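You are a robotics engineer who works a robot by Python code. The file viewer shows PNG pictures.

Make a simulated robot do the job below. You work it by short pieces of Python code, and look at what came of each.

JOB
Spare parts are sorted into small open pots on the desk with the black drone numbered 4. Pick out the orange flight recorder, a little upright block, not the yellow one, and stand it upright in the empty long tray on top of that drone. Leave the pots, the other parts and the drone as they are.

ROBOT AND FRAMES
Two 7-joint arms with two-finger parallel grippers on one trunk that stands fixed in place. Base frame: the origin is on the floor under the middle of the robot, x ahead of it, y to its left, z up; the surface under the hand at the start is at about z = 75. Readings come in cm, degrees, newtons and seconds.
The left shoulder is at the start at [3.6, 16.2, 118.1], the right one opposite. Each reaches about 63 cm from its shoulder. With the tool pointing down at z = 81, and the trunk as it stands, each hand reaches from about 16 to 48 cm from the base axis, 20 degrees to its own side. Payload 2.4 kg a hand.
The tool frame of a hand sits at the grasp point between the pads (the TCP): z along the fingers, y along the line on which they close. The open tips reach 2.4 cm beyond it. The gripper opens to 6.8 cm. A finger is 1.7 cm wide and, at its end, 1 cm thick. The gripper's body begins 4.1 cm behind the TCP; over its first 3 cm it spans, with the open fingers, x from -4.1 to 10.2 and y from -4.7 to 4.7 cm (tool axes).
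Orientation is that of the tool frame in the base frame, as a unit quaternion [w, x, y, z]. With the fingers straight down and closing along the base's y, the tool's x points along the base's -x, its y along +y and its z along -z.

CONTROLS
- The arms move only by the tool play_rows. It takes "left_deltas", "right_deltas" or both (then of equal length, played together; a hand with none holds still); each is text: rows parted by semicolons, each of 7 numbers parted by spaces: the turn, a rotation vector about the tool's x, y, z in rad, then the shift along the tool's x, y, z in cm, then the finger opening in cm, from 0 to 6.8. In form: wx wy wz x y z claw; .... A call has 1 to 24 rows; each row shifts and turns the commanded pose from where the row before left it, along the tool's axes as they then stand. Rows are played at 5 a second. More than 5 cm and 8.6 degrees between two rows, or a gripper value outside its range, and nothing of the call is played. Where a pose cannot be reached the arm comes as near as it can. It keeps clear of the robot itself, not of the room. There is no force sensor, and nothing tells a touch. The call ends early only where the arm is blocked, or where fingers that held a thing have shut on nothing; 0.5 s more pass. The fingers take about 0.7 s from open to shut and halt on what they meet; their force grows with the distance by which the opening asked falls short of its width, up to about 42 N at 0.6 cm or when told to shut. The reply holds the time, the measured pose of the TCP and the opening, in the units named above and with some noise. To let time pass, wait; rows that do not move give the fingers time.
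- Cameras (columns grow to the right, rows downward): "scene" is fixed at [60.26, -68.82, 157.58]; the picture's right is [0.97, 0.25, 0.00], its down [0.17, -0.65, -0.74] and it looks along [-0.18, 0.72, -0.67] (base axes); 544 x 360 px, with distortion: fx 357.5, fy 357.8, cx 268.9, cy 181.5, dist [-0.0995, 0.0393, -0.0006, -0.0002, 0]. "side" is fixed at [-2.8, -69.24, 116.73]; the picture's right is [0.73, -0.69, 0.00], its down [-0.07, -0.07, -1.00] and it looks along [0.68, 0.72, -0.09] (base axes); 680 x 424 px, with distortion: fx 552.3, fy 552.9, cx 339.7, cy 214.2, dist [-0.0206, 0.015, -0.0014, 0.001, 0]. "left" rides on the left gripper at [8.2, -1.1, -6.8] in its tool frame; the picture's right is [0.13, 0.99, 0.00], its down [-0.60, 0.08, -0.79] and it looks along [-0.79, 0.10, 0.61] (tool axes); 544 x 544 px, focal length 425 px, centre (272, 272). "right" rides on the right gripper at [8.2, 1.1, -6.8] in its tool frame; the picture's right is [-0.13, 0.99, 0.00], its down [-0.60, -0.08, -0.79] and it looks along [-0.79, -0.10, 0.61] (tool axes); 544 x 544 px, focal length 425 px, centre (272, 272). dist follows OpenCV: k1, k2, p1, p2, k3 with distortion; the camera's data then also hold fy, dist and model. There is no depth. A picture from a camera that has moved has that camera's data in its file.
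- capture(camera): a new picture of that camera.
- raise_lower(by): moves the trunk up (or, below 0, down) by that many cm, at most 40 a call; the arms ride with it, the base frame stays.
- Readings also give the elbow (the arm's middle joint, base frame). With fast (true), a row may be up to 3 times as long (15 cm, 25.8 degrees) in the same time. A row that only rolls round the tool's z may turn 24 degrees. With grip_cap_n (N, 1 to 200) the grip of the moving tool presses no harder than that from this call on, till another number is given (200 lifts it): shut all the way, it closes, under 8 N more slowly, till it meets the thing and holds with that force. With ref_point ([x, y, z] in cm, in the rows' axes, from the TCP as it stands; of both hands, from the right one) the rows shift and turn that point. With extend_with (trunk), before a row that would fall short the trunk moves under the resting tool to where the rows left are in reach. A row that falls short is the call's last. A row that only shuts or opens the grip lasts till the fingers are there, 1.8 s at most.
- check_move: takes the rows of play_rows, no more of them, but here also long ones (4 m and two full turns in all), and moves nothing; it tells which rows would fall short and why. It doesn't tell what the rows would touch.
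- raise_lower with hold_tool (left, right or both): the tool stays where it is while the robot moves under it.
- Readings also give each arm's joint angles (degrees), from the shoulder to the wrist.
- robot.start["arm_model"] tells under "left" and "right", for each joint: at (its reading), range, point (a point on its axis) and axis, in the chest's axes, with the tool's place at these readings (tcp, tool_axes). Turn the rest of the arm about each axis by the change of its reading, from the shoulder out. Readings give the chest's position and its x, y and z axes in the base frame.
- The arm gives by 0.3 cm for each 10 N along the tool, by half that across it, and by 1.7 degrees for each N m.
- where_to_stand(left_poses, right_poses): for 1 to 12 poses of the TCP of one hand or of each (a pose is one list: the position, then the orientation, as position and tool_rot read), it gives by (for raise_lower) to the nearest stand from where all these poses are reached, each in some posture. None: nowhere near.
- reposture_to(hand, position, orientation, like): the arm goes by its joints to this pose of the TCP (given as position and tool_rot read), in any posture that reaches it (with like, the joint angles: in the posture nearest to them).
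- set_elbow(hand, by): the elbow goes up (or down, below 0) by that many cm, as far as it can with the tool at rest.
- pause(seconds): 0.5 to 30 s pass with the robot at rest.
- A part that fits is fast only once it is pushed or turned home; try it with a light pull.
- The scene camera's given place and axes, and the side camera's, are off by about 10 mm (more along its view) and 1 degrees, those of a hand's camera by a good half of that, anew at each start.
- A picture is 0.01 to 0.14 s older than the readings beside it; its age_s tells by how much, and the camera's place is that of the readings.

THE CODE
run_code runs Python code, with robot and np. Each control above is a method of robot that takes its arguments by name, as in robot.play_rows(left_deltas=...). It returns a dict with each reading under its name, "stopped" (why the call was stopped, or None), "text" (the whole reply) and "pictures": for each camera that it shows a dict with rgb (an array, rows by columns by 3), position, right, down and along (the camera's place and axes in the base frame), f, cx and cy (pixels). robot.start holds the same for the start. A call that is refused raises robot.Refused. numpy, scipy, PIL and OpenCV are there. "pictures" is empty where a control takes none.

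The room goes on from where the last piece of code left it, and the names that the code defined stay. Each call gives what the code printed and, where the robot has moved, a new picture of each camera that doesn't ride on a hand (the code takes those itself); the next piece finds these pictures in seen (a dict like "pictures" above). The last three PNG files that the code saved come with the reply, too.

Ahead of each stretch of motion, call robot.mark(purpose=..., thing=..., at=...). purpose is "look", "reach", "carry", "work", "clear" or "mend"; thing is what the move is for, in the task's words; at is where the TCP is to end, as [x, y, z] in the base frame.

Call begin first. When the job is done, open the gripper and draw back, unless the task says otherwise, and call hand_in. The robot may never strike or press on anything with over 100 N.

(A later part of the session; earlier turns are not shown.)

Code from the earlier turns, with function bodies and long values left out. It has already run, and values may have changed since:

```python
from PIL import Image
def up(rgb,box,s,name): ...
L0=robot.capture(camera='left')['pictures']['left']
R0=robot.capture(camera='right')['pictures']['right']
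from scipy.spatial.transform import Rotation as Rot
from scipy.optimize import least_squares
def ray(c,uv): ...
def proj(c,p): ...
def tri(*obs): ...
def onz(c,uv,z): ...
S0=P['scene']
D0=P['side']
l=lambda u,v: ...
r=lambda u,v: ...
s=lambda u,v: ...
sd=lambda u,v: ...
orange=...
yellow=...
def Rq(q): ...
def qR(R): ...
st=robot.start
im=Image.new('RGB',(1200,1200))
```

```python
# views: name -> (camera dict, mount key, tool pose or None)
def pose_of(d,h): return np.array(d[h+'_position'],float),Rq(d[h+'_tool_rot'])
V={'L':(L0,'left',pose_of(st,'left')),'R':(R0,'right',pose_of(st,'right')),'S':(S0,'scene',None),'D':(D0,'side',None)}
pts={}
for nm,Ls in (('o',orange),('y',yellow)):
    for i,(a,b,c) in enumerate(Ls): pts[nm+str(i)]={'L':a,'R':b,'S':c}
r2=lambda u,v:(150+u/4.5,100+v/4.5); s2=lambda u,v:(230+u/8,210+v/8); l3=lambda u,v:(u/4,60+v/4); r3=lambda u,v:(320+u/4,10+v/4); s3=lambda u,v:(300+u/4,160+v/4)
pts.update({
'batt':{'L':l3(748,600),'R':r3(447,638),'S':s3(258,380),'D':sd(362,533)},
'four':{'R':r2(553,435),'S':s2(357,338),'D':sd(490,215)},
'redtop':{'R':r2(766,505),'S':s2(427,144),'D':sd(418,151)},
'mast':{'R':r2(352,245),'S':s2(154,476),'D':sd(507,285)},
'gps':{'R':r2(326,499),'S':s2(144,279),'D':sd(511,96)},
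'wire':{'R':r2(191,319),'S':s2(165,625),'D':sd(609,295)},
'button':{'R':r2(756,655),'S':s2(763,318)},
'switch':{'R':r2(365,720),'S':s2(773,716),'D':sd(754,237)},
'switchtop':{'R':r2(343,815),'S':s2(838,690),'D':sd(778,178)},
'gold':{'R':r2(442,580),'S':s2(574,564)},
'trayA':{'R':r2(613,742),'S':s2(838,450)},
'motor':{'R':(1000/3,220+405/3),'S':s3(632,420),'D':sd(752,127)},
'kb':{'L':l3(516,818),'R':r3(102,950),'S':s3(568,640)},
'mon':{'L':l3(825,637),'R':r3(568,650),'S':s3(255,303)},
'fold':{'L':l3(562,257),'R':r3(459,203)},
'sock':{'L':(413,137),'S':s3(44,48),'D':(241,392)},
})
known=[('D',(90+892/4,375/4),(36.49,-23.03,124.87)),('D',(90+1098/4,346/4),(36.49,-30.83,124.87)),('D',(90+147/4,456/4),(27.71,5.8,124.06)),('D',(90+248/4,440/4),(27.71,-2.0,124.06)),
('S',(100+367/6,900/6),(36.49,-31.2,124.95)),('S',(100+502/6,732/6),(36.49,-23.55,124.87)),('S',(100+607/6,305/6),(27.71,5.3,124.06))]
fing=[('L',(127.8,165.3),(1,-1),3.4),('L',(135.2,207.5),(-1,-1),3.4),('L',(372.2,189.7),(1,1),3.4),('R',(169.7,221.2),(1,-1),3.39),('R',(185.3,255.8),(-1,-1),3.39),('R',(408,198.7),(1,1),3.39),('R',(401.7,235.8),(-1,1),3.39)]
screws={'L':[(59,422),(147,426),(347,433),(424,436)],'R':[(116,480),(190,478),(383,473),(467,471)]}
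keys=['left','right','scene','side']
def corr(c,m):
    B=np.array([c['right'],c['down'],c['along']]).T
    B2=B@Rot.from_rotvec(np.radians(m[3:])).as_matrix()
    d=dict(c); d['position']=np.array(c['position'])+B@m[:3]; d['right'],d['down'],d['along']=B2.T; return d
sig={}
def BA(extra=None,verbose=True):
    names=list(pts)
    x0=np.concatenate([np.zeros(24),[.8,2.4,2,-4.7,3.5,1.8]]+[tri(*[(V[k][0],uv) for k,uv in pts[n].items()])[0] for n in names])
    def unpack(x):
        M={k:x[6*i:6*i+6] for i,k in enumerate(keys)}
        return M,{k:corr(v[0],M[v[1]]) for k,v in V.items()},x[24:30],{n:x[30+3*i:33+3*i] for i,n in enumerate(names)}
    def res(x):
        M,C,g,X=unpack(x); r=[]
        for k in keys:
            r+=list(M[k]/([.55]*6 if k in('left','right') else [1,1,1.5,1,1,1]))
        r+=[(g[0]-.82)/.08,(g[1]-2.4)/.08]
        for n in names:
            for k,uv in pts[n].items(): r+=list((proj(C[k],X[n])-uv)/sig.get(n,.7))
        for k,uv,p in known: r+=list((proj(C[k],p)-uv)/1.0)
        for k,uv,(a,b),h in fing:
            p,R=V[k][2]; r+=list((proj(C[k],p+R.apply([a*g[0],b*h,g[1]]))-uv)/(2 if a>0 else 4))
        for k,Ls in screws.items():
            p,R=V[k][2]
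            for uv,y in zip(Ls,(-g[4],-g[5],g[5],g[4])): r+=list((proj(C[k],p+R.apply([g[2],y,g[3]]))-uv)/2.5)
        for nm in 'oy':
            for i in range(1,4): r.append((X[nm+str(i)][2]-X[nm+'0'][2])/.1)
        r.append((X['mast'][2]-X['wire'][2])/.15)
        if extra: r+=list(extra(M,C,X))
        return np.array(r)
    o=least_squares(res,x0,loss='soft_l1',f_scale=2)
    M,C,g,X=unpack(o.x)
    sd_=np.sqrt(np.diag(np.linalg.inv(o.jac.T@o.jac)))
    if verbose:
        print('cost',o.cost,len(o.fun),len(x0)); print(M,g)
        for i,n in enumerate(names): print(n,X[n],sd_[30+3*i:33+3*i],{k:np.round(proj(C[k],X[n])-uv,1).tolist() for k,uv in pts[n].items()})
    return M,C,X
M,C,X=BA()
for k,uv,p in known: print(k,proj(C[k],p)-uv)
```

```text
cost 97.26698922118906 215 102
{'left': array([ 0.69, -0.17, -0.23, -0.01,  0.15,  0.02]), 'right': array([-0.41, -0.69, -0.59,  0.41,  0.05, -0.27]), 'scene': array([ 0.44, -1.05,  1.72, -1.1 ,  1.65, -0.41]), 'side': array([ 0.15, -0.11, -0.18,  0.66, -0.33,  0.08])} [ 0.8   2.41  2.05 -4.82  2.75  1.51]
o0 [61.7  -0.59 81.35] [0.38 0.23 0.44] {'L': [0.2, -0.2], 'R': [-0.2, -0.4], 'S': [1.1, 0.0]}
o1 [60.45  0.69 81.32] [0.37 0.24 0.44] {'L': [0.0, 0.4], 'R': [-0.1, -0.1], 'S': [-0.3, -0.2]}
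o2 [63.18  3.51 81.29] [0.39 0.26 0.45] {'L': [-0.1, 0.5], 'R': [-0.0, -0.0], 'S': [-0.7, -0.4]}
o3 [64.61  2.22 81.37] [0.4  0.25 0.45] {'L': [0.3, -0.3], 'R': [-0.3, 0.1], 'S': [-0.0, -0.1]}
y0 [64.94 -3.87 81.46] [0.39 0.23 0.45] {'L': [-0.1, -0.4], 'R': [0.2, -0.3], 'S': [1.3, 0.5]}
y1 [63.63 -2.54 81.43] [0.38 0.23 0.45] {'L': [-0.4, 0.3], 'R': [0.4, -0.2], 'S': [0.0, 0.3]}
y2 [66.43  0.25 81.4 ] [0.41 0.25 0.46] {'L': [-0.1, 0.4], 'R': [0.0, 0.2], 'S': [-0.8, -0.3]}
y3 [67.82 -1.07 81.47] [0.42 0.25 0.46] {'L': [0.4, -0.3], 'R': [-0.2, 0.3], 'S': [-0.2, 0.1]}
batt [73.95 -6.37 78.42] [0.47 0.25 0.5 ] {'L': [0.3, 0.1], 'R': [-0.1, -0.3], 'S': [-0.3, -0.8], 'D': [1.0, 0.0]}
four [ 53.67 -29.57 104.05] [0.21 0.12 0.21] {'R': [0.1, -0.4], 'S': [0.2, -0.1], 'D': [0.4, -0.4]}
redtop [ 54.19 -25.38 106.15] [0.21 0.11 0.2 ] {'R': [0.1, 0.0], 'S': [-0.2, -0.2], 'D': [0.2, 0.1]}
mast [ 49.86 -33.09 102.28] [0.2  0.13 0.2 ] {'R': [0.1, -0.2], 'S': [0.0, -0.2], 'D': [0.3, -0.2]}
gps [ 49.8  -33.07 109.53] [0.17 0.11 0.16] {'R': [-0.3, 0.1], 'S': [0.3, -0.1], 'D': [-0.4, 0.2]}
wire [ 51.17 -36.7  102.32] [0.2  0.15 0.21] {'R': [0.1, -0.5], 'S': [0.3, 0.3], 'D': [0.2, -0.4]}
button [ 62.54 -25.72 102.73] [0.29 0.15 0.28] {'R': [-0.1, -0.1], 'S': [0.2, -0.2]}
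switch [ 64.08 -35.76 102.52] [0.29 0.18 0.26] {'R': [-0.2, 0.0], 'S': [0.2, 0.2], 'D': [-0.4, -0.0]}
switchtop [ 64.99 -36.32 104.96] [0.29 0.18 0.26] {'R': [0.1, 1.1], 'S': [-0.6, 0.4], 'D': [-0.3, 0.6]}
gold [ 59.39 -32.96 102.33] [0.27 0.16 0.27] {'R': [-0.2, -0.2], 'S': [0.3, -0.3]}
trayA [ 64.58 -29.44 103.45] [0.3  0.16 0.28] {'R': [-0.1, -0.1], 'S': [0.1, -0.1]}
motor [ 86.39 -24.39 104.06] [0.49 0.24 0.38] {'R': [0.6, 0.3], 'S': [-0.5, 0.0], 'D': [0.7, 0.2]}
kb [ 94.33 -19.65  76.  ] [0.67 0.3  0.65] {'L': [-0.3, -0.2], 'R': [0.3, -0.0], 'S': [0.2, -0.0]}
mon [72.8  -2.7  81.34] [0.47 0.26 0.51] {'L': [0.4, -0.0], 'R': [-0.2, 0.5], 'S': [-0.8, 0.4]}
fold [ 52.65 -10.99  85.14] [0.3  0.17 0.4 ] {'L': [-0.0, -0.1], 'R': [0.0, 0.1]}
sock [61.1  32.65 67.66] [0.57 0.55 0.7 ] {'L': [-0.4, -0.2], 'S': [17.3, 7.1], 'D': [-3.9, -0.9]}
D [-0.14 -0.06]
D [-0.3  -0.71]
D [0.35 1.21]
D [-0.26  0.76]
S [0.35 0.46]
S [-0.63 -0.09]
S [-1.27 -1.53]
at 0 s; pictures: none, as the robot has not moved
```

```python
del pts['sock']
M,C,X=BA()
# pot rim fit
rimL=[l(u,v) for u,v in [(178,510),(240,385),(420,310),(600,365),(712,520),(660,660),(470,738),(290,690)]]
rimR=[r(u,v) for u,v in [(252,690),(330,490),(500,360),(720,298),(880,350),(932,470),(820,700),(620,835),(430,865),(300,810)]]
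s4=lambda u,v:(305+u/16,200+v/16)
rimS=[s4(u,v) for u,v in [(112,360),(190,215),(370,150),(600,235),(718,430),(640,570),(440,618),(230,545)]]
def f(x):
    return [np.linalg.norm(onz(C[k],uv,x[2])[:2]-x[:2])-x[3] for k,Ls in (('L',rimL),('R',rimR),('S',rimS)) for uv in Ls]
o=least_squares(f,[64,0,81,5.5]);print('pot',o.x,o.fun); pot=o.x
print('pot bottom',[np.linalg.norm(onz(C['L'],l(450,150),z)[:2]-pot[:2]) for z in (74.5,75,75.5)],[np.linalg.norm(onz(C['R'],r(400,205),z)[:2]-pot[:2]) for z in (74.5,75,75.5)])
zt=X['trayA'][2]
for uv in [(297,630),(652,312),(838,450),(487,797)]: print('tray outer',onz(C['S'],s2(*uv),zt))
for uv in [(335,628),(652,345),(803,455),(485,765)]: print('tray inner',onz(C['S'],s2(*uv),zt))
up(S0['rgb'],(350,60,544,260),5,'a.png')
up(L0['rgb'],(160,190,400,390),4,'b.png')
up(D0['rgb'],(310,170,460,424),4,'c.png')
```

```text
cost 21.30277923325018 209 99
{'left': array([ 0.71, -0.12, -0.3 , -0.03,  0.06,  0.11]), 'right': array([-0.42, -0.63, -0.66,  0.42,  0.1 , -0.28]), 'scene': array([ 0.95, -0.69,  1.49, -0.75,  1.22, -0.42]), 'side': array([ 0.05, -0.16, -0.14,  0.6 , -0.23, -0.04])} [ 0.8   2.37  2.12 -4.91  2.74  1.5 ]
o0 [61.49 -0.66 81.68] [0.36 0.23 0.42] {'L': [0.0, -0.2], 'R': [-0.1, -0.4], 'S': [1.2, 0.1]}
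o1 [60.24  0.62 81.66] [0.35 0.23 0.43] {'L': [-0.1, 0.3], 'R': [0.0, -0.1], 'S': [-0.2, -0.1]}
o2 [62.96  3.43 81.63] [0.38 0.25 0.43] {'L': [-0.2, 0.5], 'R': [0.1, -0.0], 'S': [-0.6, -0.2]}
o3 [64.37  2.14 81.71] [0.38 0.25 0.43] {'L': [0.2, -0.3], 'R': [-0.1, 0.1], 'S': [0.1, 0.0]}
y0 [64.71 -3.92 81.78] [0.38 0.23 0.43] {'L': [-0.2, -0.3], 'R': [0.3, -0.3], 'S': [1.3, 0.5]}
y1 [63.41 -2.6  81.76] [0.37 0.23 0.44] {'L': [-0.5, 0.3], 'R': [0.5, -0.2], 'S': [0.1, 0.3]}
y2 [66.19  0.18 81.73] [0.39 0.25 0.44] {'L': [-0.2, 0.3], 'R': [0.1, 0.2], 'S': [-0.7, -0.2]}
y3 [67.58 -1.13 81.8 ] [0.4  0.25 0.44] {'L': [0.3, -0.4], 'R': [-0.1, 0.3], 'S': [-0.1, 0.2]}
batt [73.85 -6.42 78.53] [0.45 0.25 0.49] {'L': [0.5, -0.1], 'R': [-0.6, -0.4], 'S': [0.2, -0.1], 'D': [0.1, -0.5]}
four [ 53.71 -29.56 104.05] [0.21 0.12 0.2 ] {'R': [0.0, -0.4], 'S': [0.3, -0.1], 'D': [0.3, -0.3]}
redtop [ 54.24 -25.36 106.15] [0.2  0.11 0.2 ] {'R': [0.0, 0.1], 'S': [-0.1, -0.2], 'D': [0.1, 0.1]}
mast [ 49.89 -33.09 102.29] [0.19 0.12 0.2 ] {'R': [0.0, -0.1], 'S': [-0.0, -0.3], 'D': [0.2, -0.1]}
gps [ 49.85 -33.07 109.54] [0.17 0.11 0.16] {'R': [-0.2, 0.2], 'S': [0.1, -0.3], 'D': [-0.2, 0.3]}
wire [ 51.21 -36.71 102.32] [0.2  0.14 0.2 ] {'R': [0.1, -0.4], 'S': [0.2, 0.1], 'D': [0.2, -0.2]}
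button [ 62.56 -25.7  102.75] [0.28 0.15 0.27] {'R': [-0.1, -0.1], 'S': [0.2, -0.2]}
switch [ 64.15 -35.76 102.53] [0.28 0.18 0.26] {'R': [-0.3, 0.2], 'S': [0.2, 0.2], 'D': [-0.5, 0.1]}
switchtop [ 65.07 -36.32 104.98] [0.29 0.18 0.25] {'R': [0.1, 1.2], 'S': [-0.7, 0.3], 'D': [-0.3, 0.7]}
gold [ 59.45 -32.95 102.32] [0.26 0.16 0.26] {'R': [-0.2, -0.2], 'S': [0.3, -0.3]}
trayA [ 64.63 -29.42 103.45] [0.29 0.16 0.27] {'R': [-0.1, -0.1], 'S': [0.1, -0.1]}
motor [ 86.39 -24.39 104.1 ] [0.46 0.23 0.37] {'R': [0.3, 0.2], 'S': [-0.3, 0.2], 'D': [0.2, 0.1]}
kb [ 93.93 -19.65  76.37] [0.64 0.3  0.63] {'L': [-0.2, -0.1], 'R': [0.2, -0.0], 'S': [0.1, -0.0]}
mon [72.53 -2.76 81.68] [0.45 0.26 0.5 ] {'L': [0.4, 0.0], 'R': [-0.1, 0.5], 'S': [-0.8, 0.4]}
fold [ 52.53 -10.99  85.34] [0.29 0.17 0.39] {'L': [-0.0, -0.1], 'R': [0.0, 0.1]}
pot [63.56  0.09 80.92  5.29] [-0.06 -0.16  0.06 -0.07 -0.06 -0.15  0.    0.03  0.04  0.16  0.05  0.08
  0.1   0.1   0.02  0.06  0.03  0.02 -0.03 -0.09  0.13 -0.17  0.04  0.08
 -0.07 -0.14]
pot bottom [np.float64(4.407640054440856), np.float64(4.743728067204193), np.float64(5.080407649082747)] [np.float64(4.5333870463141945), np.float64(4.87026123032607), np.float64(5.207616553534375)]
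tray outer [ 54.08 -36.74 103.45]
tray outer [ 60.   -26.76 103.45]
tray outer [ 64.62 -29.45 103.45]
tray outer [ 58.69 -39.45 103.45]
tray inner [ 54.84 -36.49 103.45]
tray inner [ 60.15 -27.67 103.45]
tray inner [ 63.87 -29.77 103.45]
tray inner [ 58.52 -38.77 103.45]
at 0 s; pictures: a.png, b.png, c.png
```

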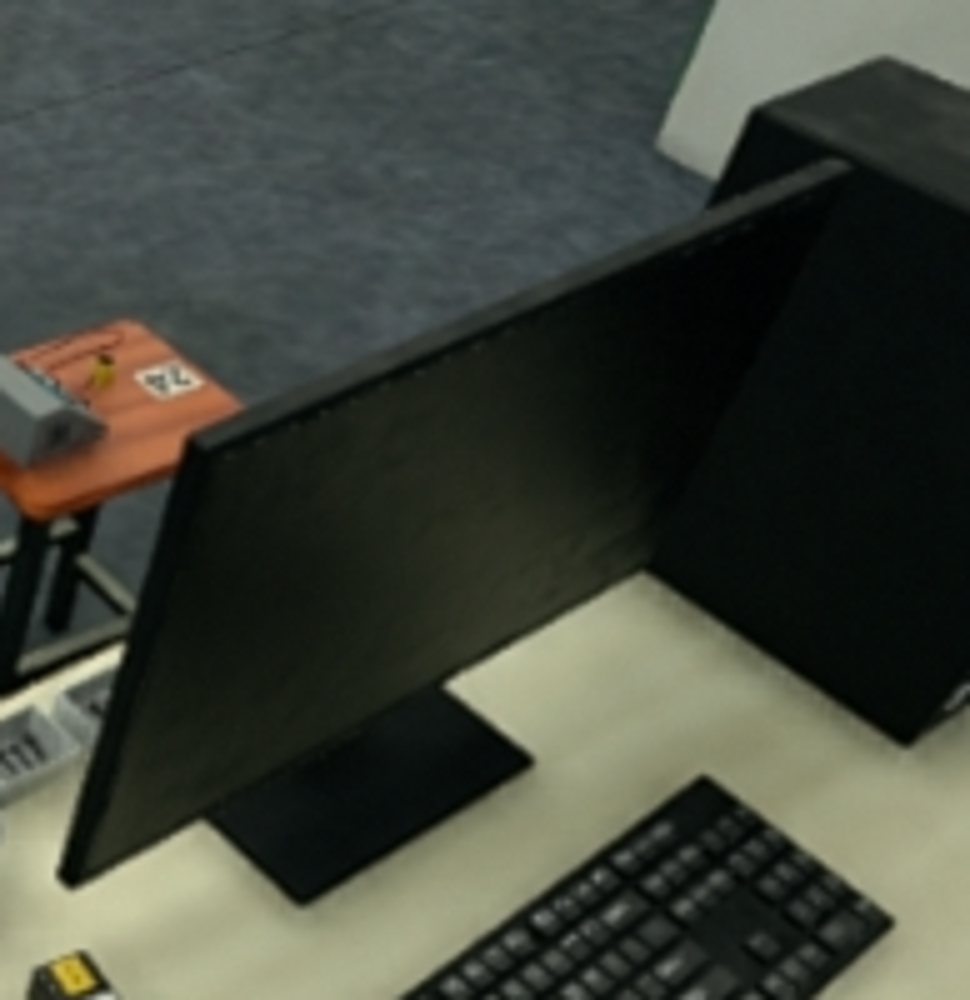

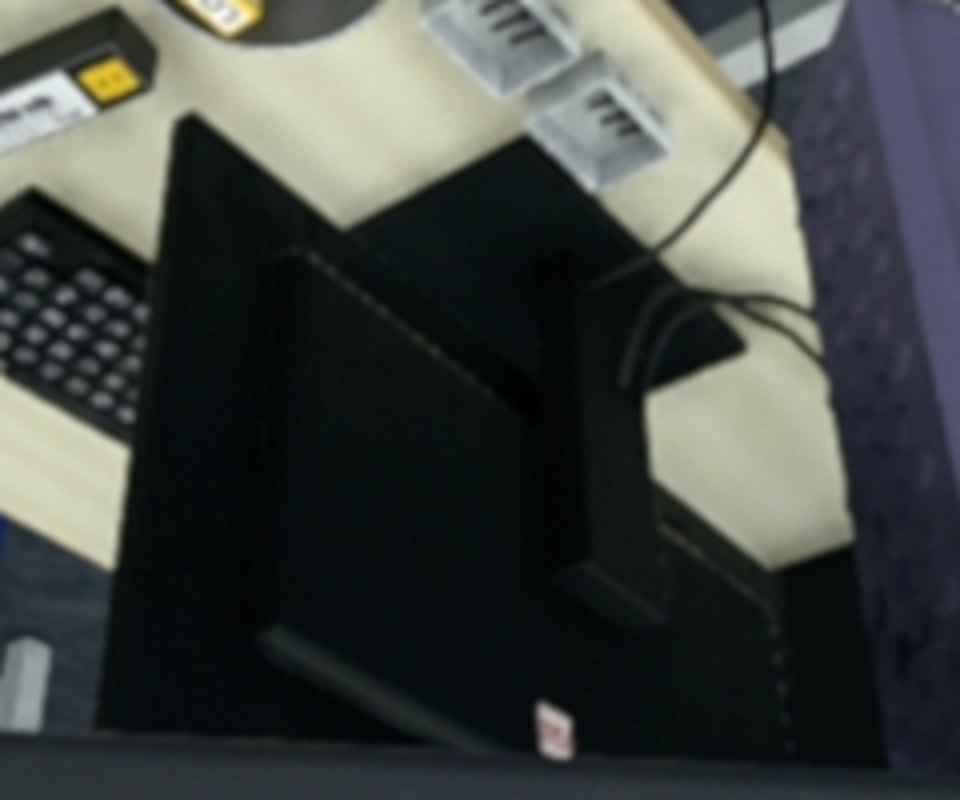

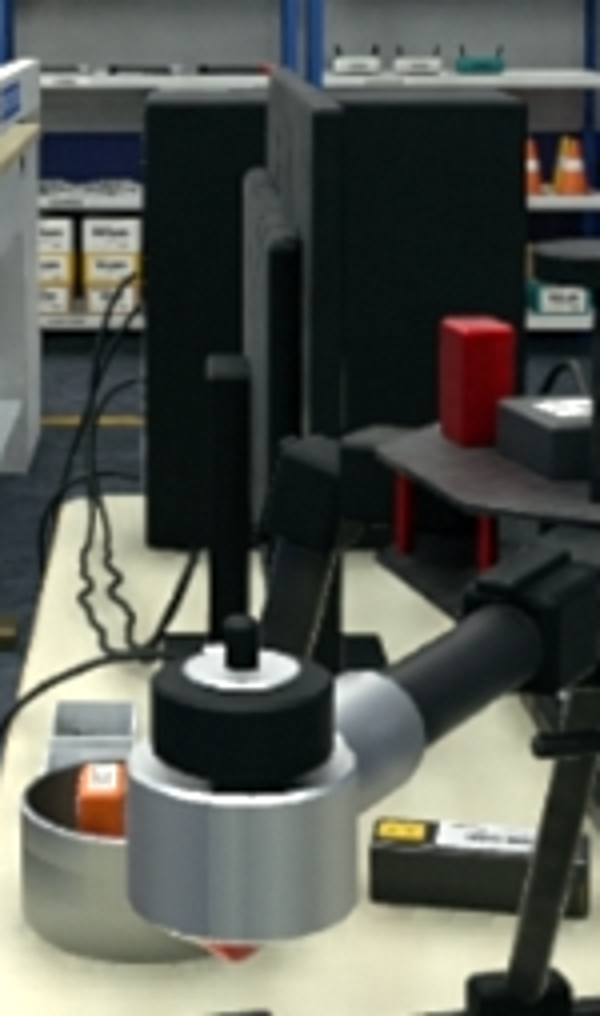

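```python
Rdown=Rq([0,0,1,0])
def Rt(yaw,tilt=0,roll=0): # yaw about base z from the start orientation; tilt>0: wrist leans toward tool +x
    return Rot.from_euler('z',yaw,degrees=True)*Rdown*Rot.from_euler('y',-tilt,degrees=True)*Rot.from_euler('x',roll,degrees=True)
print(Rt(45,20).as_matrix())
pg=np.array([62.27,1.38,81.2]); pp=np.array([59.35,-33.1,108.3])
for h in ('right','left'):
  for yaw,tilt in ((45,0),(45,15),(45,30),(-45,0),(135,0),(-135,0)):
    out=[]
    for poses in ([list(pg)+qR(Rt(yaw,tilt))],[list(pp)+qR(Rt(yaw+14.3,tilt))],[list(pg)+qR(Rt(yaw,tilt)),list(pp)+qR(Rt(yaw+14.3,tilt)),list(pp+[0,0,6])+qR(Rt(yaw+14.3,tilt))]):
        try: out.append(robot.where_to_stand(**{h+'_poses':[[float(a) for a in p] for p in poses]})['text'])
        except robot.Refused as e: out.append(str(e))
    print(h,yaw,tilt,out)
```

```text
[[-0.66 -0.71  0.24]
 [-0.66  0.71  0.24]
 [-0.34 -0.   -0.94]]
right 45 0 ['by: None', 'by: None', 'by: None']
right 45 15 ['by: None', 'by: None', 'by: None']
right 45 30 ['by: None', 'by: None', 'by: None']
right -45 0 ['by: None', 'by: None', 'by: None']
right 135 0 ['by: None', 'by: None', 'by: None']
right -135 0 ['by: None', 'by: None', 'by: None']
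left 45 0 ['by: None', 'by: None', 'by: None']
left 45 15 ['by: None', 'by: None', 'by: None']
left 45 30 ['by: None', 'by: None', 'by: None']
left -45 0 ['by: None', 'by: None', 'by: None']
left 135 0 ['by: None', 'by: None', 'by: None']
left -135 0 ['by: None', 'by: None', 'by: None']
at 0 s; pictures: scene, side
```

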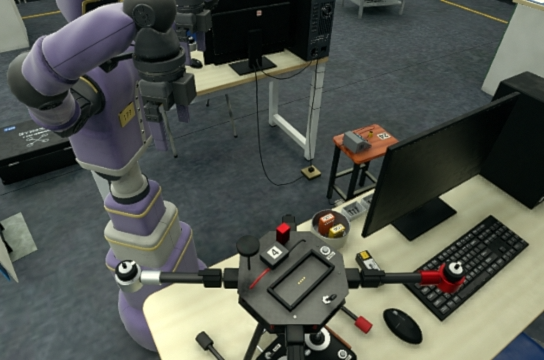

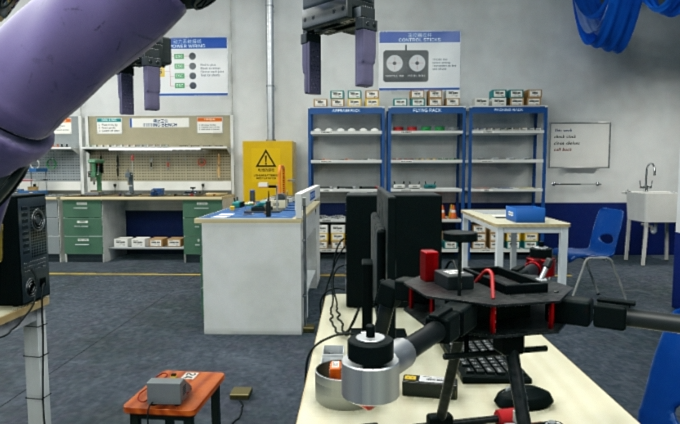

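```python
def wts(h,poses):
    try: return robot.where_to_stand(**{h+'_poses':[[float(a) for a in list(p)+qR(R)] for p,R in poses]})
    except robot.Refused as e: return {'text':str(e),'by':'ref'}
import time;t=time.time()
print(wts('right',[(np.array([45,-10,81]),Rt(0))]))
for x in (48,52,56,60): print(x,[wts('right',[(np.array([x,-16,z]),Rt(0))])['by'] for z in (60,81,108)])
print(time.time()-t)
for h,yaws in (('right',(15,45)),('left',(-15,-45))):
  for yaw in yaws:
    print(h,yaw,[(tilt,wts(h,[(pg,Rt(yaw,tilt))])['by']) for tilt in (20,30,40,50,60,70,80)])
for yaw in (-30,-15,15):
    print('place',yaw,[(tilt,wts('right',[(pp,Rt(yaw,tilt))])['by']) for tilt in (20,30,40,50,60,70,80)])
print(time.time()-t)
```

```text
{'stopped': None, 'text': 'by: -30.0', 'by': -30.0, 'pictures': {}}
48 [-30.0, -30.0, None]
52 [None, None, None]
56 [None, None, None]
60 [None, None, None]
2.182907819747925
right 15 [(20, None), (30, None), (40, None), (50, -30.0), (60, -30.0), (70, -30.0), (80, -30.0)]
right 45 [(20, None), (30, None), (40, None), (50, None), (60, -30.0), (70, -30.0), (80, -30.0)]
left -15 [(20, None), (30, None), (40, None), (50, -30.0), (60, -30.0), (70, -30.0), (80, -30.0)]
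left -45 [(20, None), (30, None), (40, None), (50, None), (60, -30.0), (70, -30.0), (80, -30.0)]
place -30 [(20, None), (30, None), (40, None), (50, None), (60, -10.0), (70, -10.0), (80, -10.0)]
place -15 [(20, None), (30, None), (40, None), (50, None), (60, 0.0), (70, -10.0), (80, -10.0)]
place 15 [(20, None), (30, None), (40, None), (50, None), (60, None), (70, None), (80, None)]
10.853074550628662
at 0 s; pictures: scene, side
```

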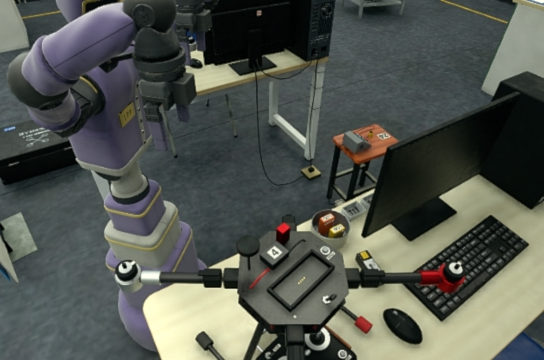

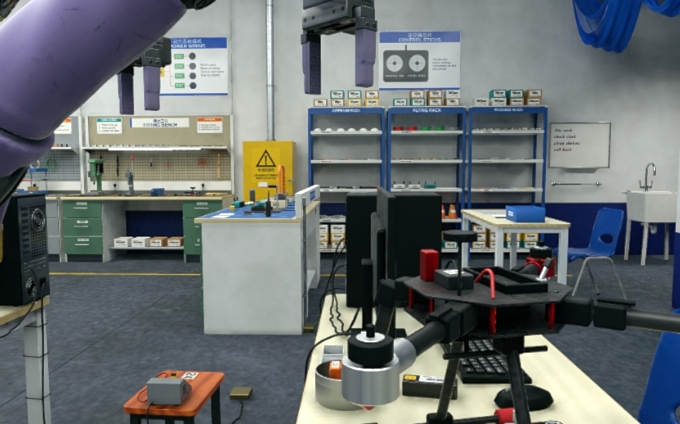

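```python
def Ru(yaw,tilt,roll=0): return Rt(yaw,tilt)*Rot.from_euler('z',180+roll,degrees=True) # camera on top
for z in (50,60,70,75,80,85,90,95,100,105,110,118,128,140,160):
    lo,hi=45,85;b=None
    for i in range(7):
        m=(lo+hi)/2; by=wts('right',[(np.array([m,-16.2,z]),Ru(0,90))])['by']
        if by is None: hi=m
        else: lo=m;b=by
    print(z,round(lo,1),b)
```

```text
50 48.1 -30.0
60 59.4 -30.0
70 65.6 -30.0
75 67.5 -30.0
80 68.4 -30.0
85 69.1 -30.0
90 69.1 -30.0
95 68.8 -30.0
100 67.5 -30.0
105 66.6 -20.0
110 65.3 -10.0
118 64.1 0.0
128 63.1 10.0
140 62.8 20.0
160 62.5 40.0
at 0 s; pictures: scene, side
```

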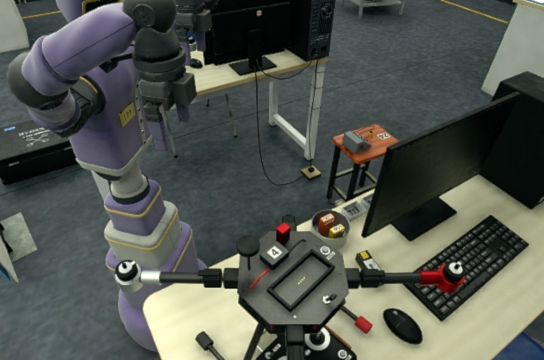

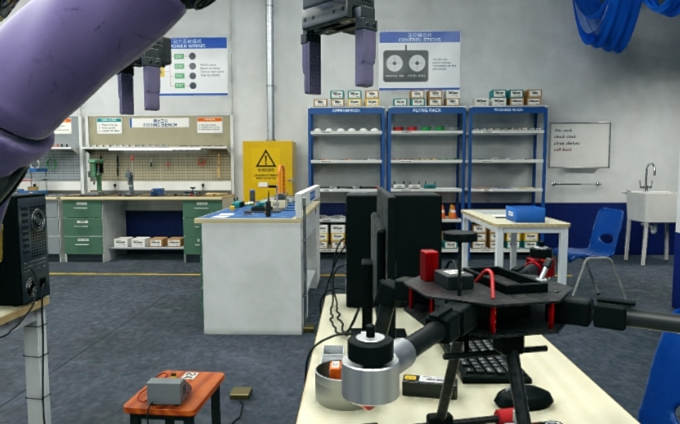

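```python
AM=st['arm_model']
def fk(h,q):
    m=AM[h]; R=np.eye(3); t=np.zeros(3); Ps=[]
    for i in range(7):
        a=np.array(m['axis'][i]);p=np.array(m['point'][i])
        Ps.append(R@p+t)
        Ri=Rot.from_rotvec(a/np.linalg.norm(a)*np.radians(q[i]-m['at'][i])).as_matrix()
        t=R@(p-Ri@p)+t; R=R@Ri
    return R@np.array(m['tcp'])+t, R@np.array(m['tool_axes']).T, np.array(Ps)
for e in (2,10,20,30,40):
    q=list(AM['right']['at']);q[3]=e;p,R,Ps=fk('right',q);print(e,np.linalg.norm(Ps[5]-Ps[1]),np.linalg.norm(p-Ps[5]))
def row(p0,R0_,p1,R1,g):
    return ' '.join('%.5f'%a for a in list((R0_.inv()*R1).as_rotvec())+list(R0_.inv().apply(np.array(p1)-p0))+[g])
p0,Rr=pose_of(st,'right')
for x in (63,64,65,66,67):
    pm,Rm=np.array([45,-20,122.]),Rt(0,40)*Rot.from_euler('z',90,degrees=True)
    print(x,robot.check_move(right_deltas=row(p0,Rr,pm,Rm,6.8)+';'+row(pm,Rm,[x,-16.2,118],Ru(0,90),6.8))['text'])
print('near motor',tri((C['S'],(127,266)),(C['D'],(370,325))))
print('mon top',tri((C['S'],(350+195/5,60+442/5)),(C['D'],(310+328/4,170+108/4))))
for z in (75.3,):
  print('desk edge',[onz(C['L'],uv,z) for uv in ((150,0),(270,140),(355,228))],[onz(C['S'],uv,z) for uv in ((147,297),(143,305),(160,358),(220,262))],[onz(C['R'],uv,z) for uv in ((16,120),(42,0))])
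up(L0['rgb'],(0,80,170,250),6,'a.png')
up(R0['rgb'],(310,20,470,200),6,'b.png')
```

```text
2 46.085408353081526 16.60490590157018
10 46.282693960523616 16.604905901570177
20 46.21269978194524 16.60490590157018
30 45.791551634014105 16.60490590157018
40 45.02247017588869 16.604905901570174
63 right hand would fall short: row 2 (row 2: joint 5 at its end (1 is at the shoulder); short by 2.0 cm and 11.0 degrees; another posture of the arm reaches the last pose; with extend_with the robot looks for a place from which the rows are in reach)
64 right hand would fall short: row 2 (row 2: joint 5 at its end (1 is at the shoulder); short by 2.1 cm and 10.0 degrees; another posture of the arm reaches the last pose; with extend_with the robot looks for a place from which the rows are in reach)
65 right hand would fall short: row 2 (row 2: joint 5 at its end (1 is at the shoulder); short by 2.1 cm and 10.0 degrees; another posture of the arm reaches the last pose; with extend_with the robot looks for a place from which the rows are in reach)
66 right hand would fall short: row 2 (row 2: joint 5 at its end (1 is at the shoulder); short by 1.7 cm and 8.0 degrees; another posture of the arm reaches the last pose; with extend_with the robot looks for a place from which the rows are in reach)
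67 right hand would fall short: row 2 (row 2: joint 5 at its end (1 is at the shoulder); short by 1.2 cm and 5.0 degrees; the last pose is in reach with the trunk moved by -5.0 cm; with extend_with the robot looks for a place from which the rows are in reach)
near motor (array([ 29.23, -38.92, 103.94]), [[-0.2, -1.2], [2.1, 1.7]])
mon top (array([ 72.11,  -3.01, 111.56]), [[-0.0, -0.1], [0.1, 0.1]])
desk edge [array([ 41.82, -10.48,  75.3 ]), array([59.81,  6.6 , 75.3 ]), array([77.88, 25.86, 75.3 ])] [array([ 22.01, -30.97,  75.3 ]), array([ 22.07, -33.22,  75.3 ]), array([ 31.77, -43.9 ,  75.3 ]), array([ 36.25, -16.19,  75.3 ])] [array([ 59.06, -70.03,  75.3 ]), array([ 44.12, -57.02,  75.3 ])]
at 0 s; pictures: scene, side, a.png, b.png
```

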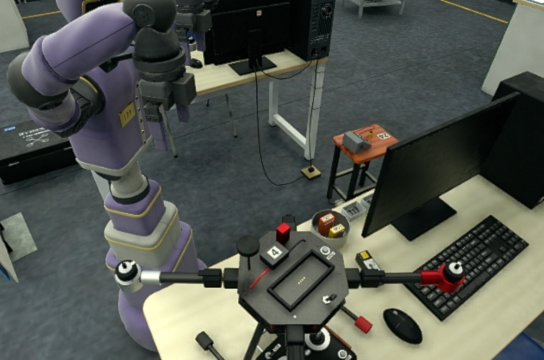

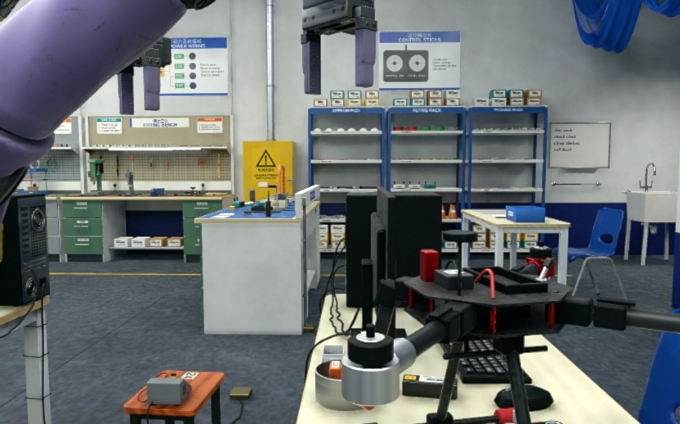

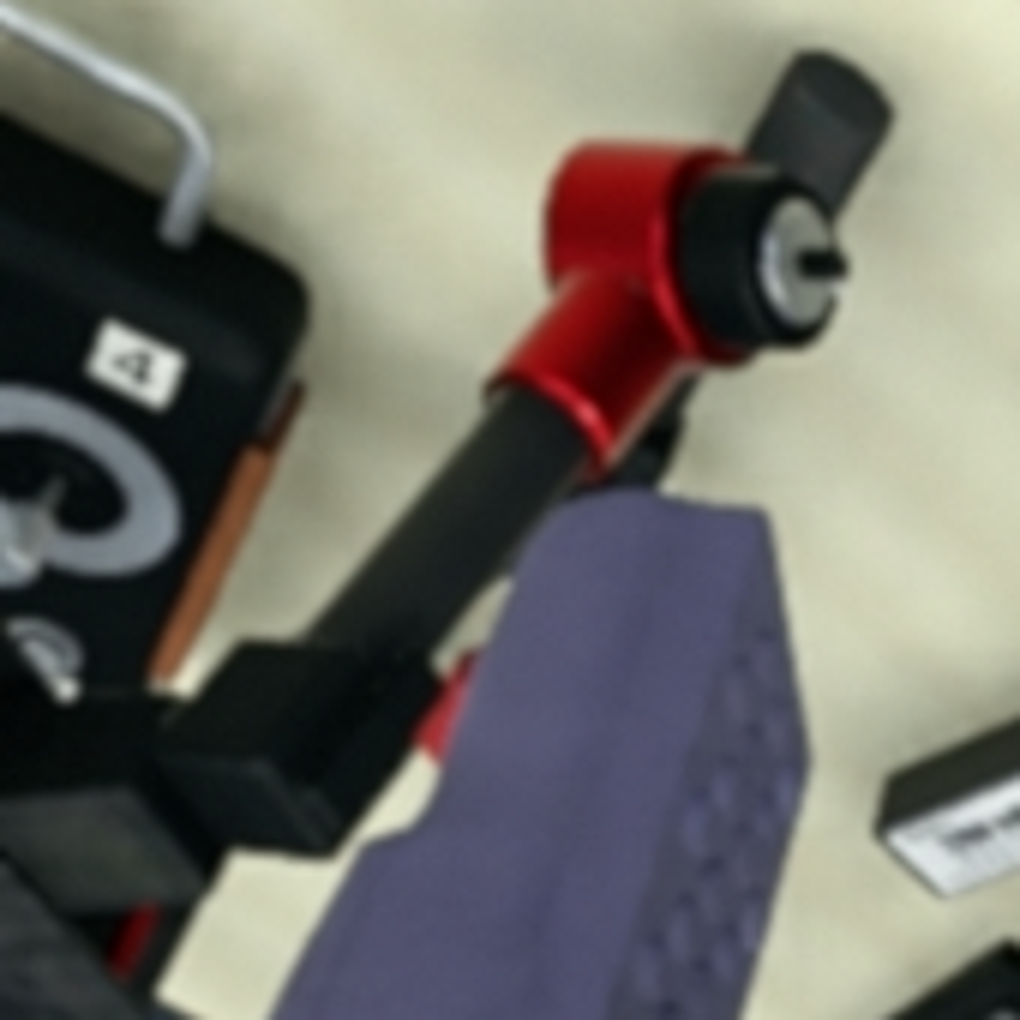

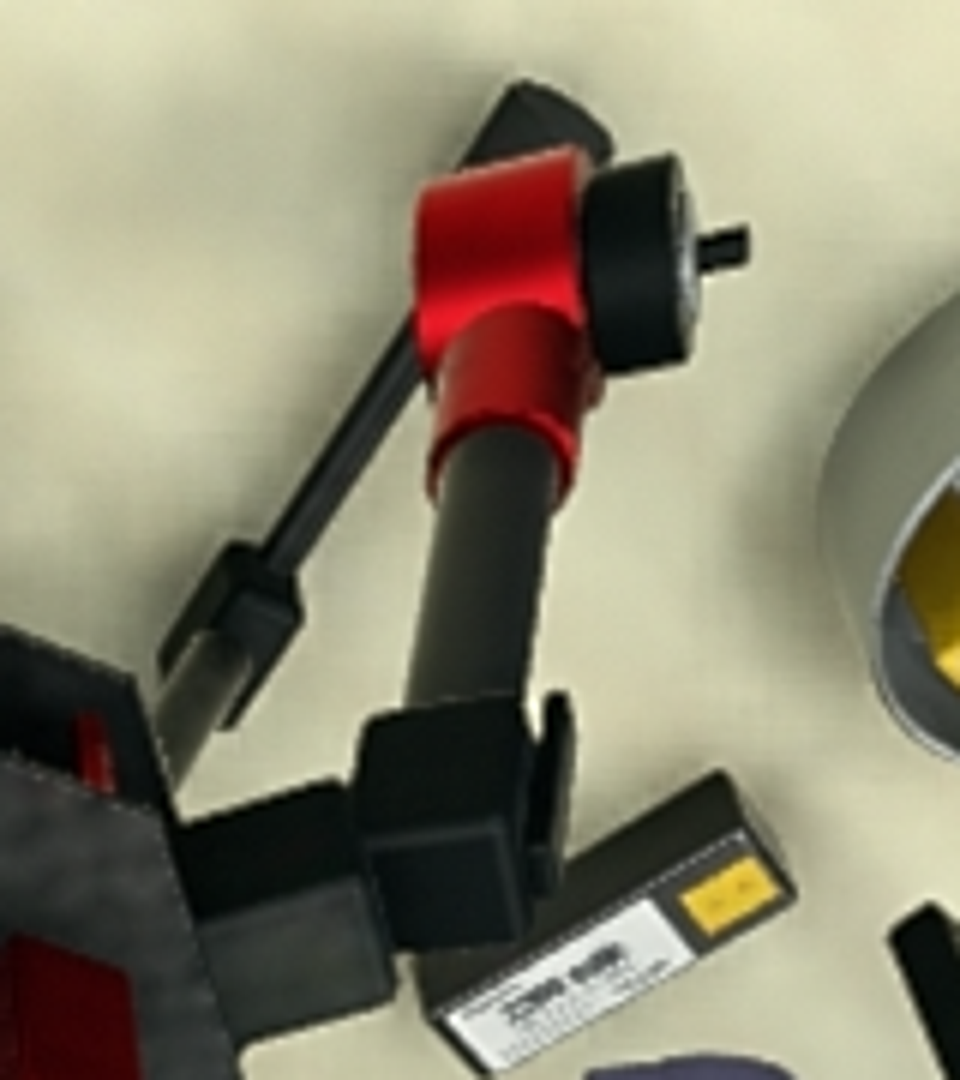

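```python
l5=lambda u,v:(u/6,80+v/6); r5=lambda u,v:(310+u/6,20+v/6)
print('fold shaft base',tri((C['L'],l5(803,262)),(C['R'],r5(690,255))))
print('hinge corner',tri((C['L'],l5(270,780)),(C['R'],r5(500,828))),tri((C['L'],l5(333,855)),(C['R'],r5(525,940))))
print('sleeve',tri((C['L'],l5(548,425)),(C['R'],r5(500,470))))
def ease(n,a=.2):
    t=(np.arange(n)+.5)/n; v=np.minimum(1,np.minimum(t,1-t)/a+.12); return np.cumsum(v)/v.sum()
def rows_from(p0,R0_,seq):
    out=[]
    for p,R,g in seq:
        out.append(row(p0,R0_,p,R,g)); p0,R0_=np.array(p),R
    a=np.array([[float(x) for x in o.split()] for o in out])
    print('rows',len(out),'max deg %.1f cm %.1f'%(np.degrees(np.linalg.norm(a[:,:3],axis=1)).max(),np.linalg.norm(a[:,3:6],axis=1).max()))
    return ';'.join(out)
p1=np.array([54,0,123.])
seq=[(p0+(p1-p0)*u,Rt(45,53*u)*Rot.from_euler('z',45+135*u,degrees=True),6.8+(3.4-6.8)*u) for u in ease(22)]
rows1=rows_from(p0,Rr,seq)
ck=robot.check_move(right_deltas=rows1);print(ck)
```

```text
fold shaft base (array([ 52.82, -11.94,  84.95]), [[-0.1, -0.1], [0.0, 0.2]])
hinge corner (array([ 53.36, -18.12, 100.85]), [[-0.2, -0.8], [0.3, 0.9]]) (array([ 55.44, -17.56, 100.84]), [[0.2, 0.8], [-0.2, -0.9]])
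sleeve (array([ 53.88, -16.21,  89.86]), [[-0.1, -0.3], [0.1, 0.4]])
rows 22 max deg 7.8 cm 1.7
{'stopped': None, 'text': 'every row is in reach', 'every row is in reach': '', 'pictures': {}}
at 0 s; pictures: scene, side
```

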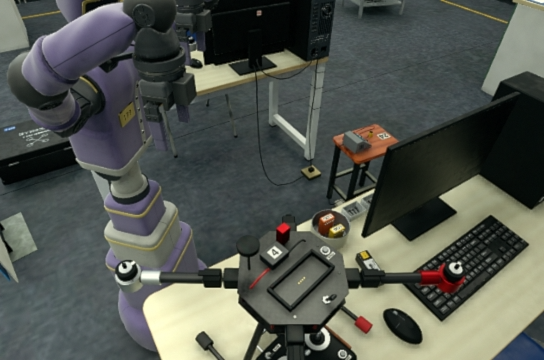

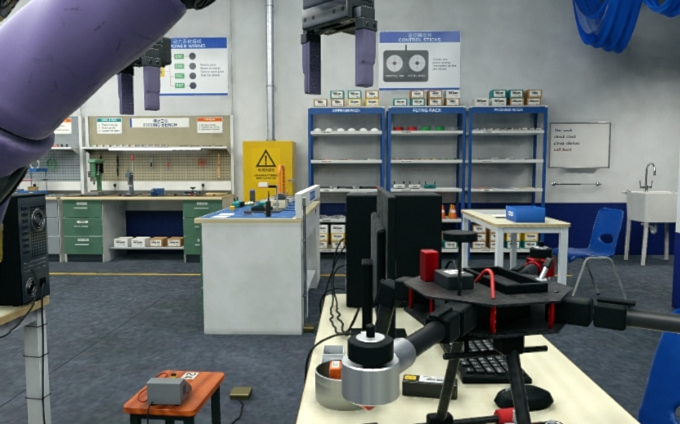

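```python
seqc=[seq[i] for i in (4,8,12,16,21)]
for tilt in (53,):
  s_=seqc+[(np.array([57,0.8,112]),Ru(45,tilt),3.4),(np.array([57,-2,118]),Ru(45,tilt),3.4),(np.array([58,-16,118]),Ru(7,tilt),3.4),(np.array([59.7,-31,115]),Ru(-30.7,tilt),3.4),(np.array([59.7,-31,108.3]),Ru(-30.7,tilt),3.4)]
  print(robot.check_move(right_deltas=rows_from(p0,Rr,s_))['text'])
CP=np.array(st['chest position']);CA=np.array(st['chest axes']).T
def ik(h,p,R,q0,CP,CA):
    pc=CA.T@(p-CP);Rc=CA.T@R.as_matrix();rg=np.array(AM[h]['range'])
    def f(q):
        a,B,_=fk(h,q);return np.concatenate([a-pc,30*Rot.from_matrix(Rc.T@B).as_rotvec(),.002*(q-q0)])
    o=least_squares(f,np.clip(q0,rg[:,0]+.1,rg[:,1]-.1),bounds=(rg[:,0],rg[:,1]));return o.x,np.linalg.norm(o.fun[:6])
q=np.array(AM['right']['at'])
for p,R,g in seq[::3]+s_[5:]:
    q,e=ik('right',p,R,q,CP,CA);Ps=fk('right',q)[2];print(p,q.round(),round(e,2),'elbow',CP+CA@Ps[3],round(np.linalg.norm(Ps[5]-Ps[1]),1))
```

```text
rows 10 max deg 38.0 cm 15.4
every row is in reach
[ 36.71 -26.59 127.22] [ 146.   37. -122.   55.  -59.  115. -165.] 0.0 elbow [ 17.16 -28.99 133.22] 43.2
[ 38.65 -23.6  126.74] [ 144.   36. -121.   56.  -54.  107. -146.] 0.0 elbow [ 17.74 -28.31 133.24] 43.0
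[ 41.48 -19.26 126.05] [ 142.   33. -121.   58.  -49.   96. -120.] 0.0 elbow [ 18.64 -27.22 133.2 ] 42.8
[ 44.3  -14.91 125.36] [ 140.   29. -122.   59.  -45.   84.  -96.] 0.0 elbow [ 19.65 -25.93 133.04] 42.7
[ 47.13 -10.57 124.68] [ 138.   25. -123.   58.  -41.   71.  -73.] 0.0 elbow [ 20.83 -24.3  132.69] 42.7
[ 49.95  -6.22 123.99] [ 134.   20. -124.   56.  -36.   59.  -51.] 0.0 elbow [ 22.19 -22.2  132.01] 43.0
[ 52.7   -2.   123.32] [ 130.   13. -125.   51.  -31.   48.  -33.] 0.0 elbow [ 23.68 -19.6  130.74] 43.8
[ 54.   0. 123.] [ 127.   10. -125.   47.  -28.   44.  -24.] 0.0 elbow [ 24.43 -18.1  129.81] 44.3
[ 57.    0.8 112. ] [ 110.    6. -124.   41.  -29.   34.  -33.] 0.0 elbow [ 26.99 -16.75 123.3 ] 45.0
[ 57  -2 118] [ 115.    8. -122.   35.  -28.   45.  -35.] 0.0 elbow [ 26.35 -17.34 125.55] 45.5
[ 58 -16 118] [ 131.   19. -147.   60.  -55.   27.   21.] 0.0 elbow [ 23.27 -22.48 130.28] 42.5
[ 59.7 -31.  115. ] [ 113.   17. -147.   25.  -70.   44.   44.] 0.0 elbow [ 26.24 -21.82 123.65] 46.0
[ 59.7 -31.  108.3] [ 108.   20. -147.   34.  -83.   36.   59.] 0.0 elbow [ 26.36 -22.89 121.61] 45.5
at 0 s; pictures: scene, side
```

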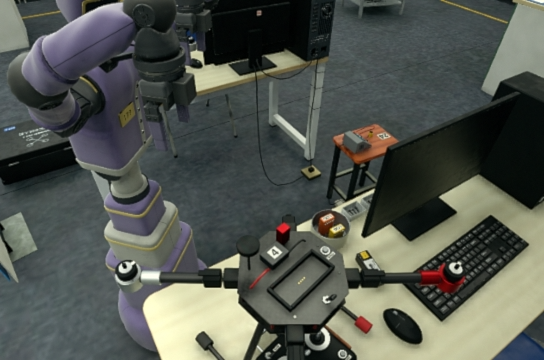

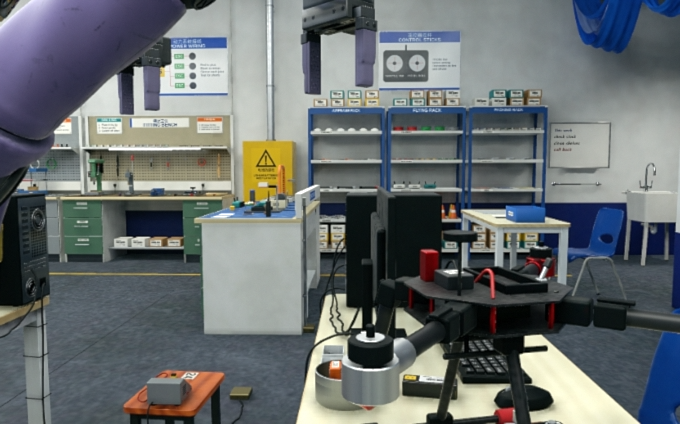

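```python
robot.mark(purpose='reach',thing='orange flight recorder',at=[54,0,123])
r1=robot.play_rows(right_deltas=rows1);print(r1['text'])
def snap(name,cam='right'):
    d=robot.capture(camera=cam);c=d['pictures'][cam]
    return d,c
d,R1=snap('R1');print(d['text']);Image.fromarray(R1['rgb']).resize((1088,1088),Image.BICUBIC).save('a.png')
```

```text
time_s: 5.5
left_position: [27.48, 2.1, 126.39]
left_tool_rot: [-0.001, 0.0, 1.0, 0.001]
left_opening: 6.8
left_joint angles: [129.7, 17.4, -74.2, 86.4, -54.0, 115.1, -97.7]
left_elbow: [22.37, 21.06, 132.38]
right_position: [53.86, -0.15, 122.94]
right_tool_rot: [-0.168, 0.828, 0.345, 0.409]
right_opening: 3.48
right_joint angles: [128.3, 12.4, -122.9, 53.2, -34.1, 42.0, -19.9]
right_elbow: [24.0, -18.85, 130.44]
right joints allow a turn about the tool's z of: [210.0, -160.0]
trunk travel left (down, up): [-39.5, 45.5]
chest position: [2.19, -0.05, 118.12]
chest axes: [[0.9975, 0.0, -0.0707], [0.0, 1.0, 0.0002], [0.0707, -0.0002, 0.9975]]
taken
at 5 s; pictures: scene, side, a.png
```

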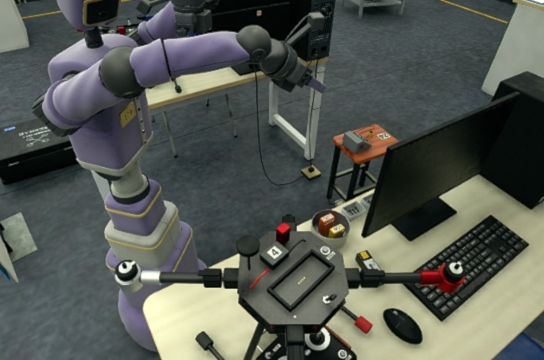

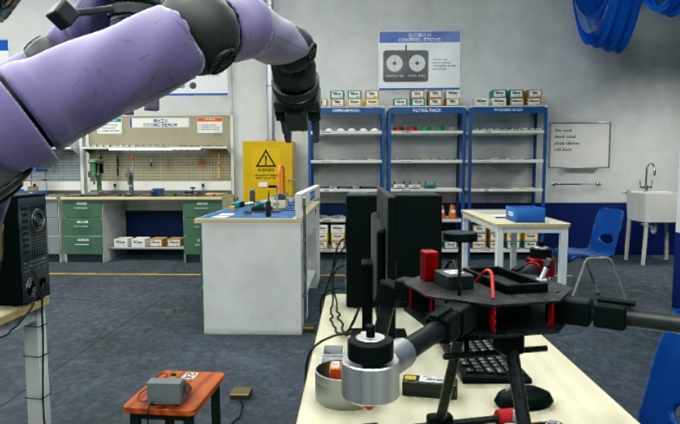

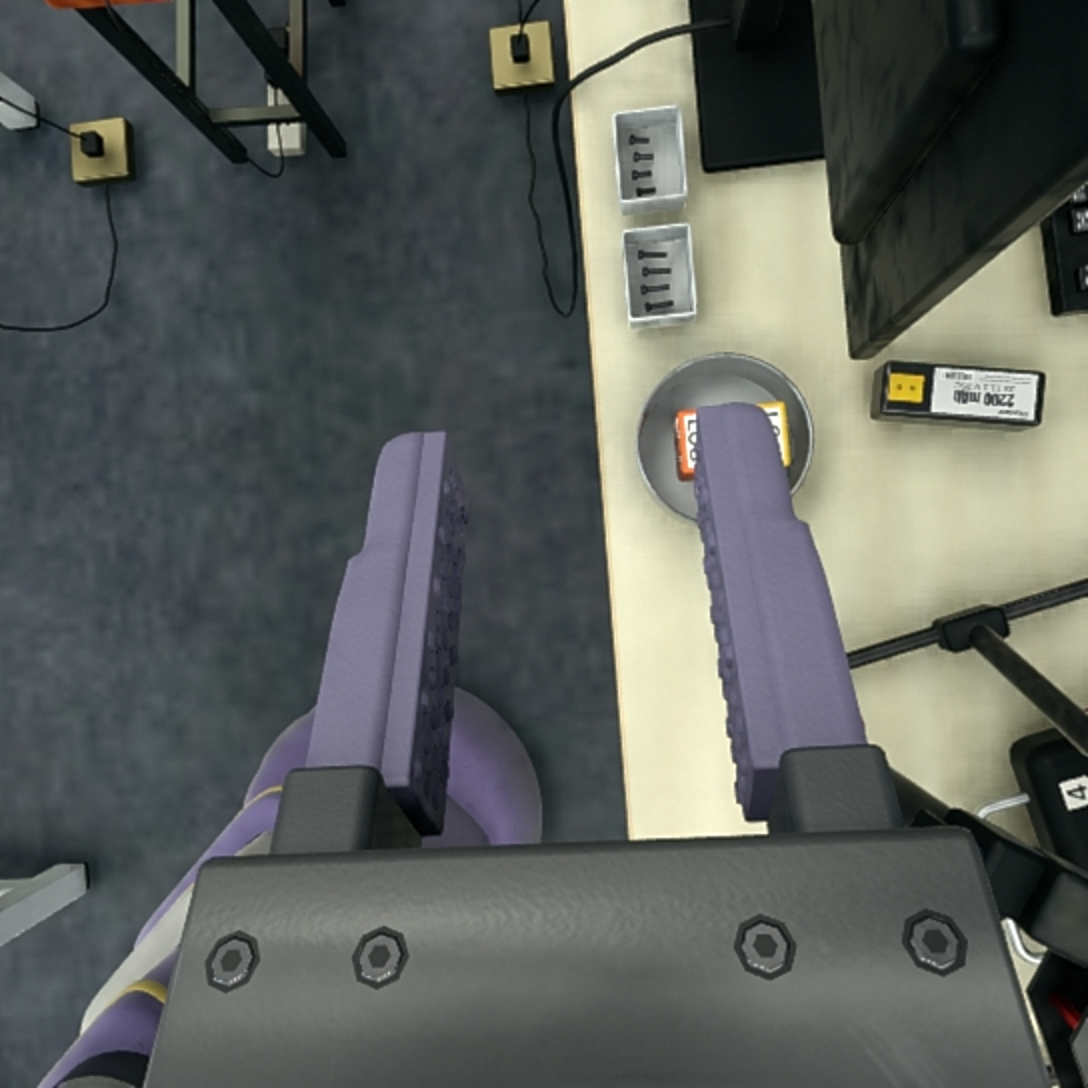

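```python
V['R1']=(R1,'right',pose_of(r1,'right'))
robot.mark(purpose='reach',thing='orange flight recorder',at=[54,0,93])
r2_=robot.raise_lower(by=-30);print(r2_['text'])
d,R2=snap('R2');Image.fromarray(R2['rgb']).resize((1088,1088),Image.BICUBIC).save('a.png')
d,L2=snap('L2','left');Image.fromarray(L2['rgb']).resize((1088,1088),Image.BICUBIC).save('b.png')
```

```text
time_s: 9.7
left_position: [31.18, 1.93, 93.87]
left_tool_rot: [-0.059, -0.001, 0.998, 0.001]
left_opening: 6.8
left_joint angles: [135.9, 18.2, -70.6, 92.0, -50.8, 114.9, -91.0]
left_elbow: [28.84, 21.54, 100.35]
right_position: [53.45, 0.03, 92.84]
right_tool_rot: [-0.172, 0.827, 0.343, 0.411]
right_opening: 3.48
right_joint angles: [139.0, 27.0, -103.5, 79.6, -68.7, 44.5, 8.1]
right_elbow: [28.01, -24.95, 99.52]
trunk travel left (down, up): [-9.5, 75.5]
chest position: [7.51, 0.1, 88.12]
chest axes: [[0.958, 0.0001, -0.2866], [0.0, 1.0, 0.0004], [0.2866, -0.0004, 0.958]]
the left hand was carried 3.5 cm aside
at 10 s; pictures: scene, side, a.png, b.png
```

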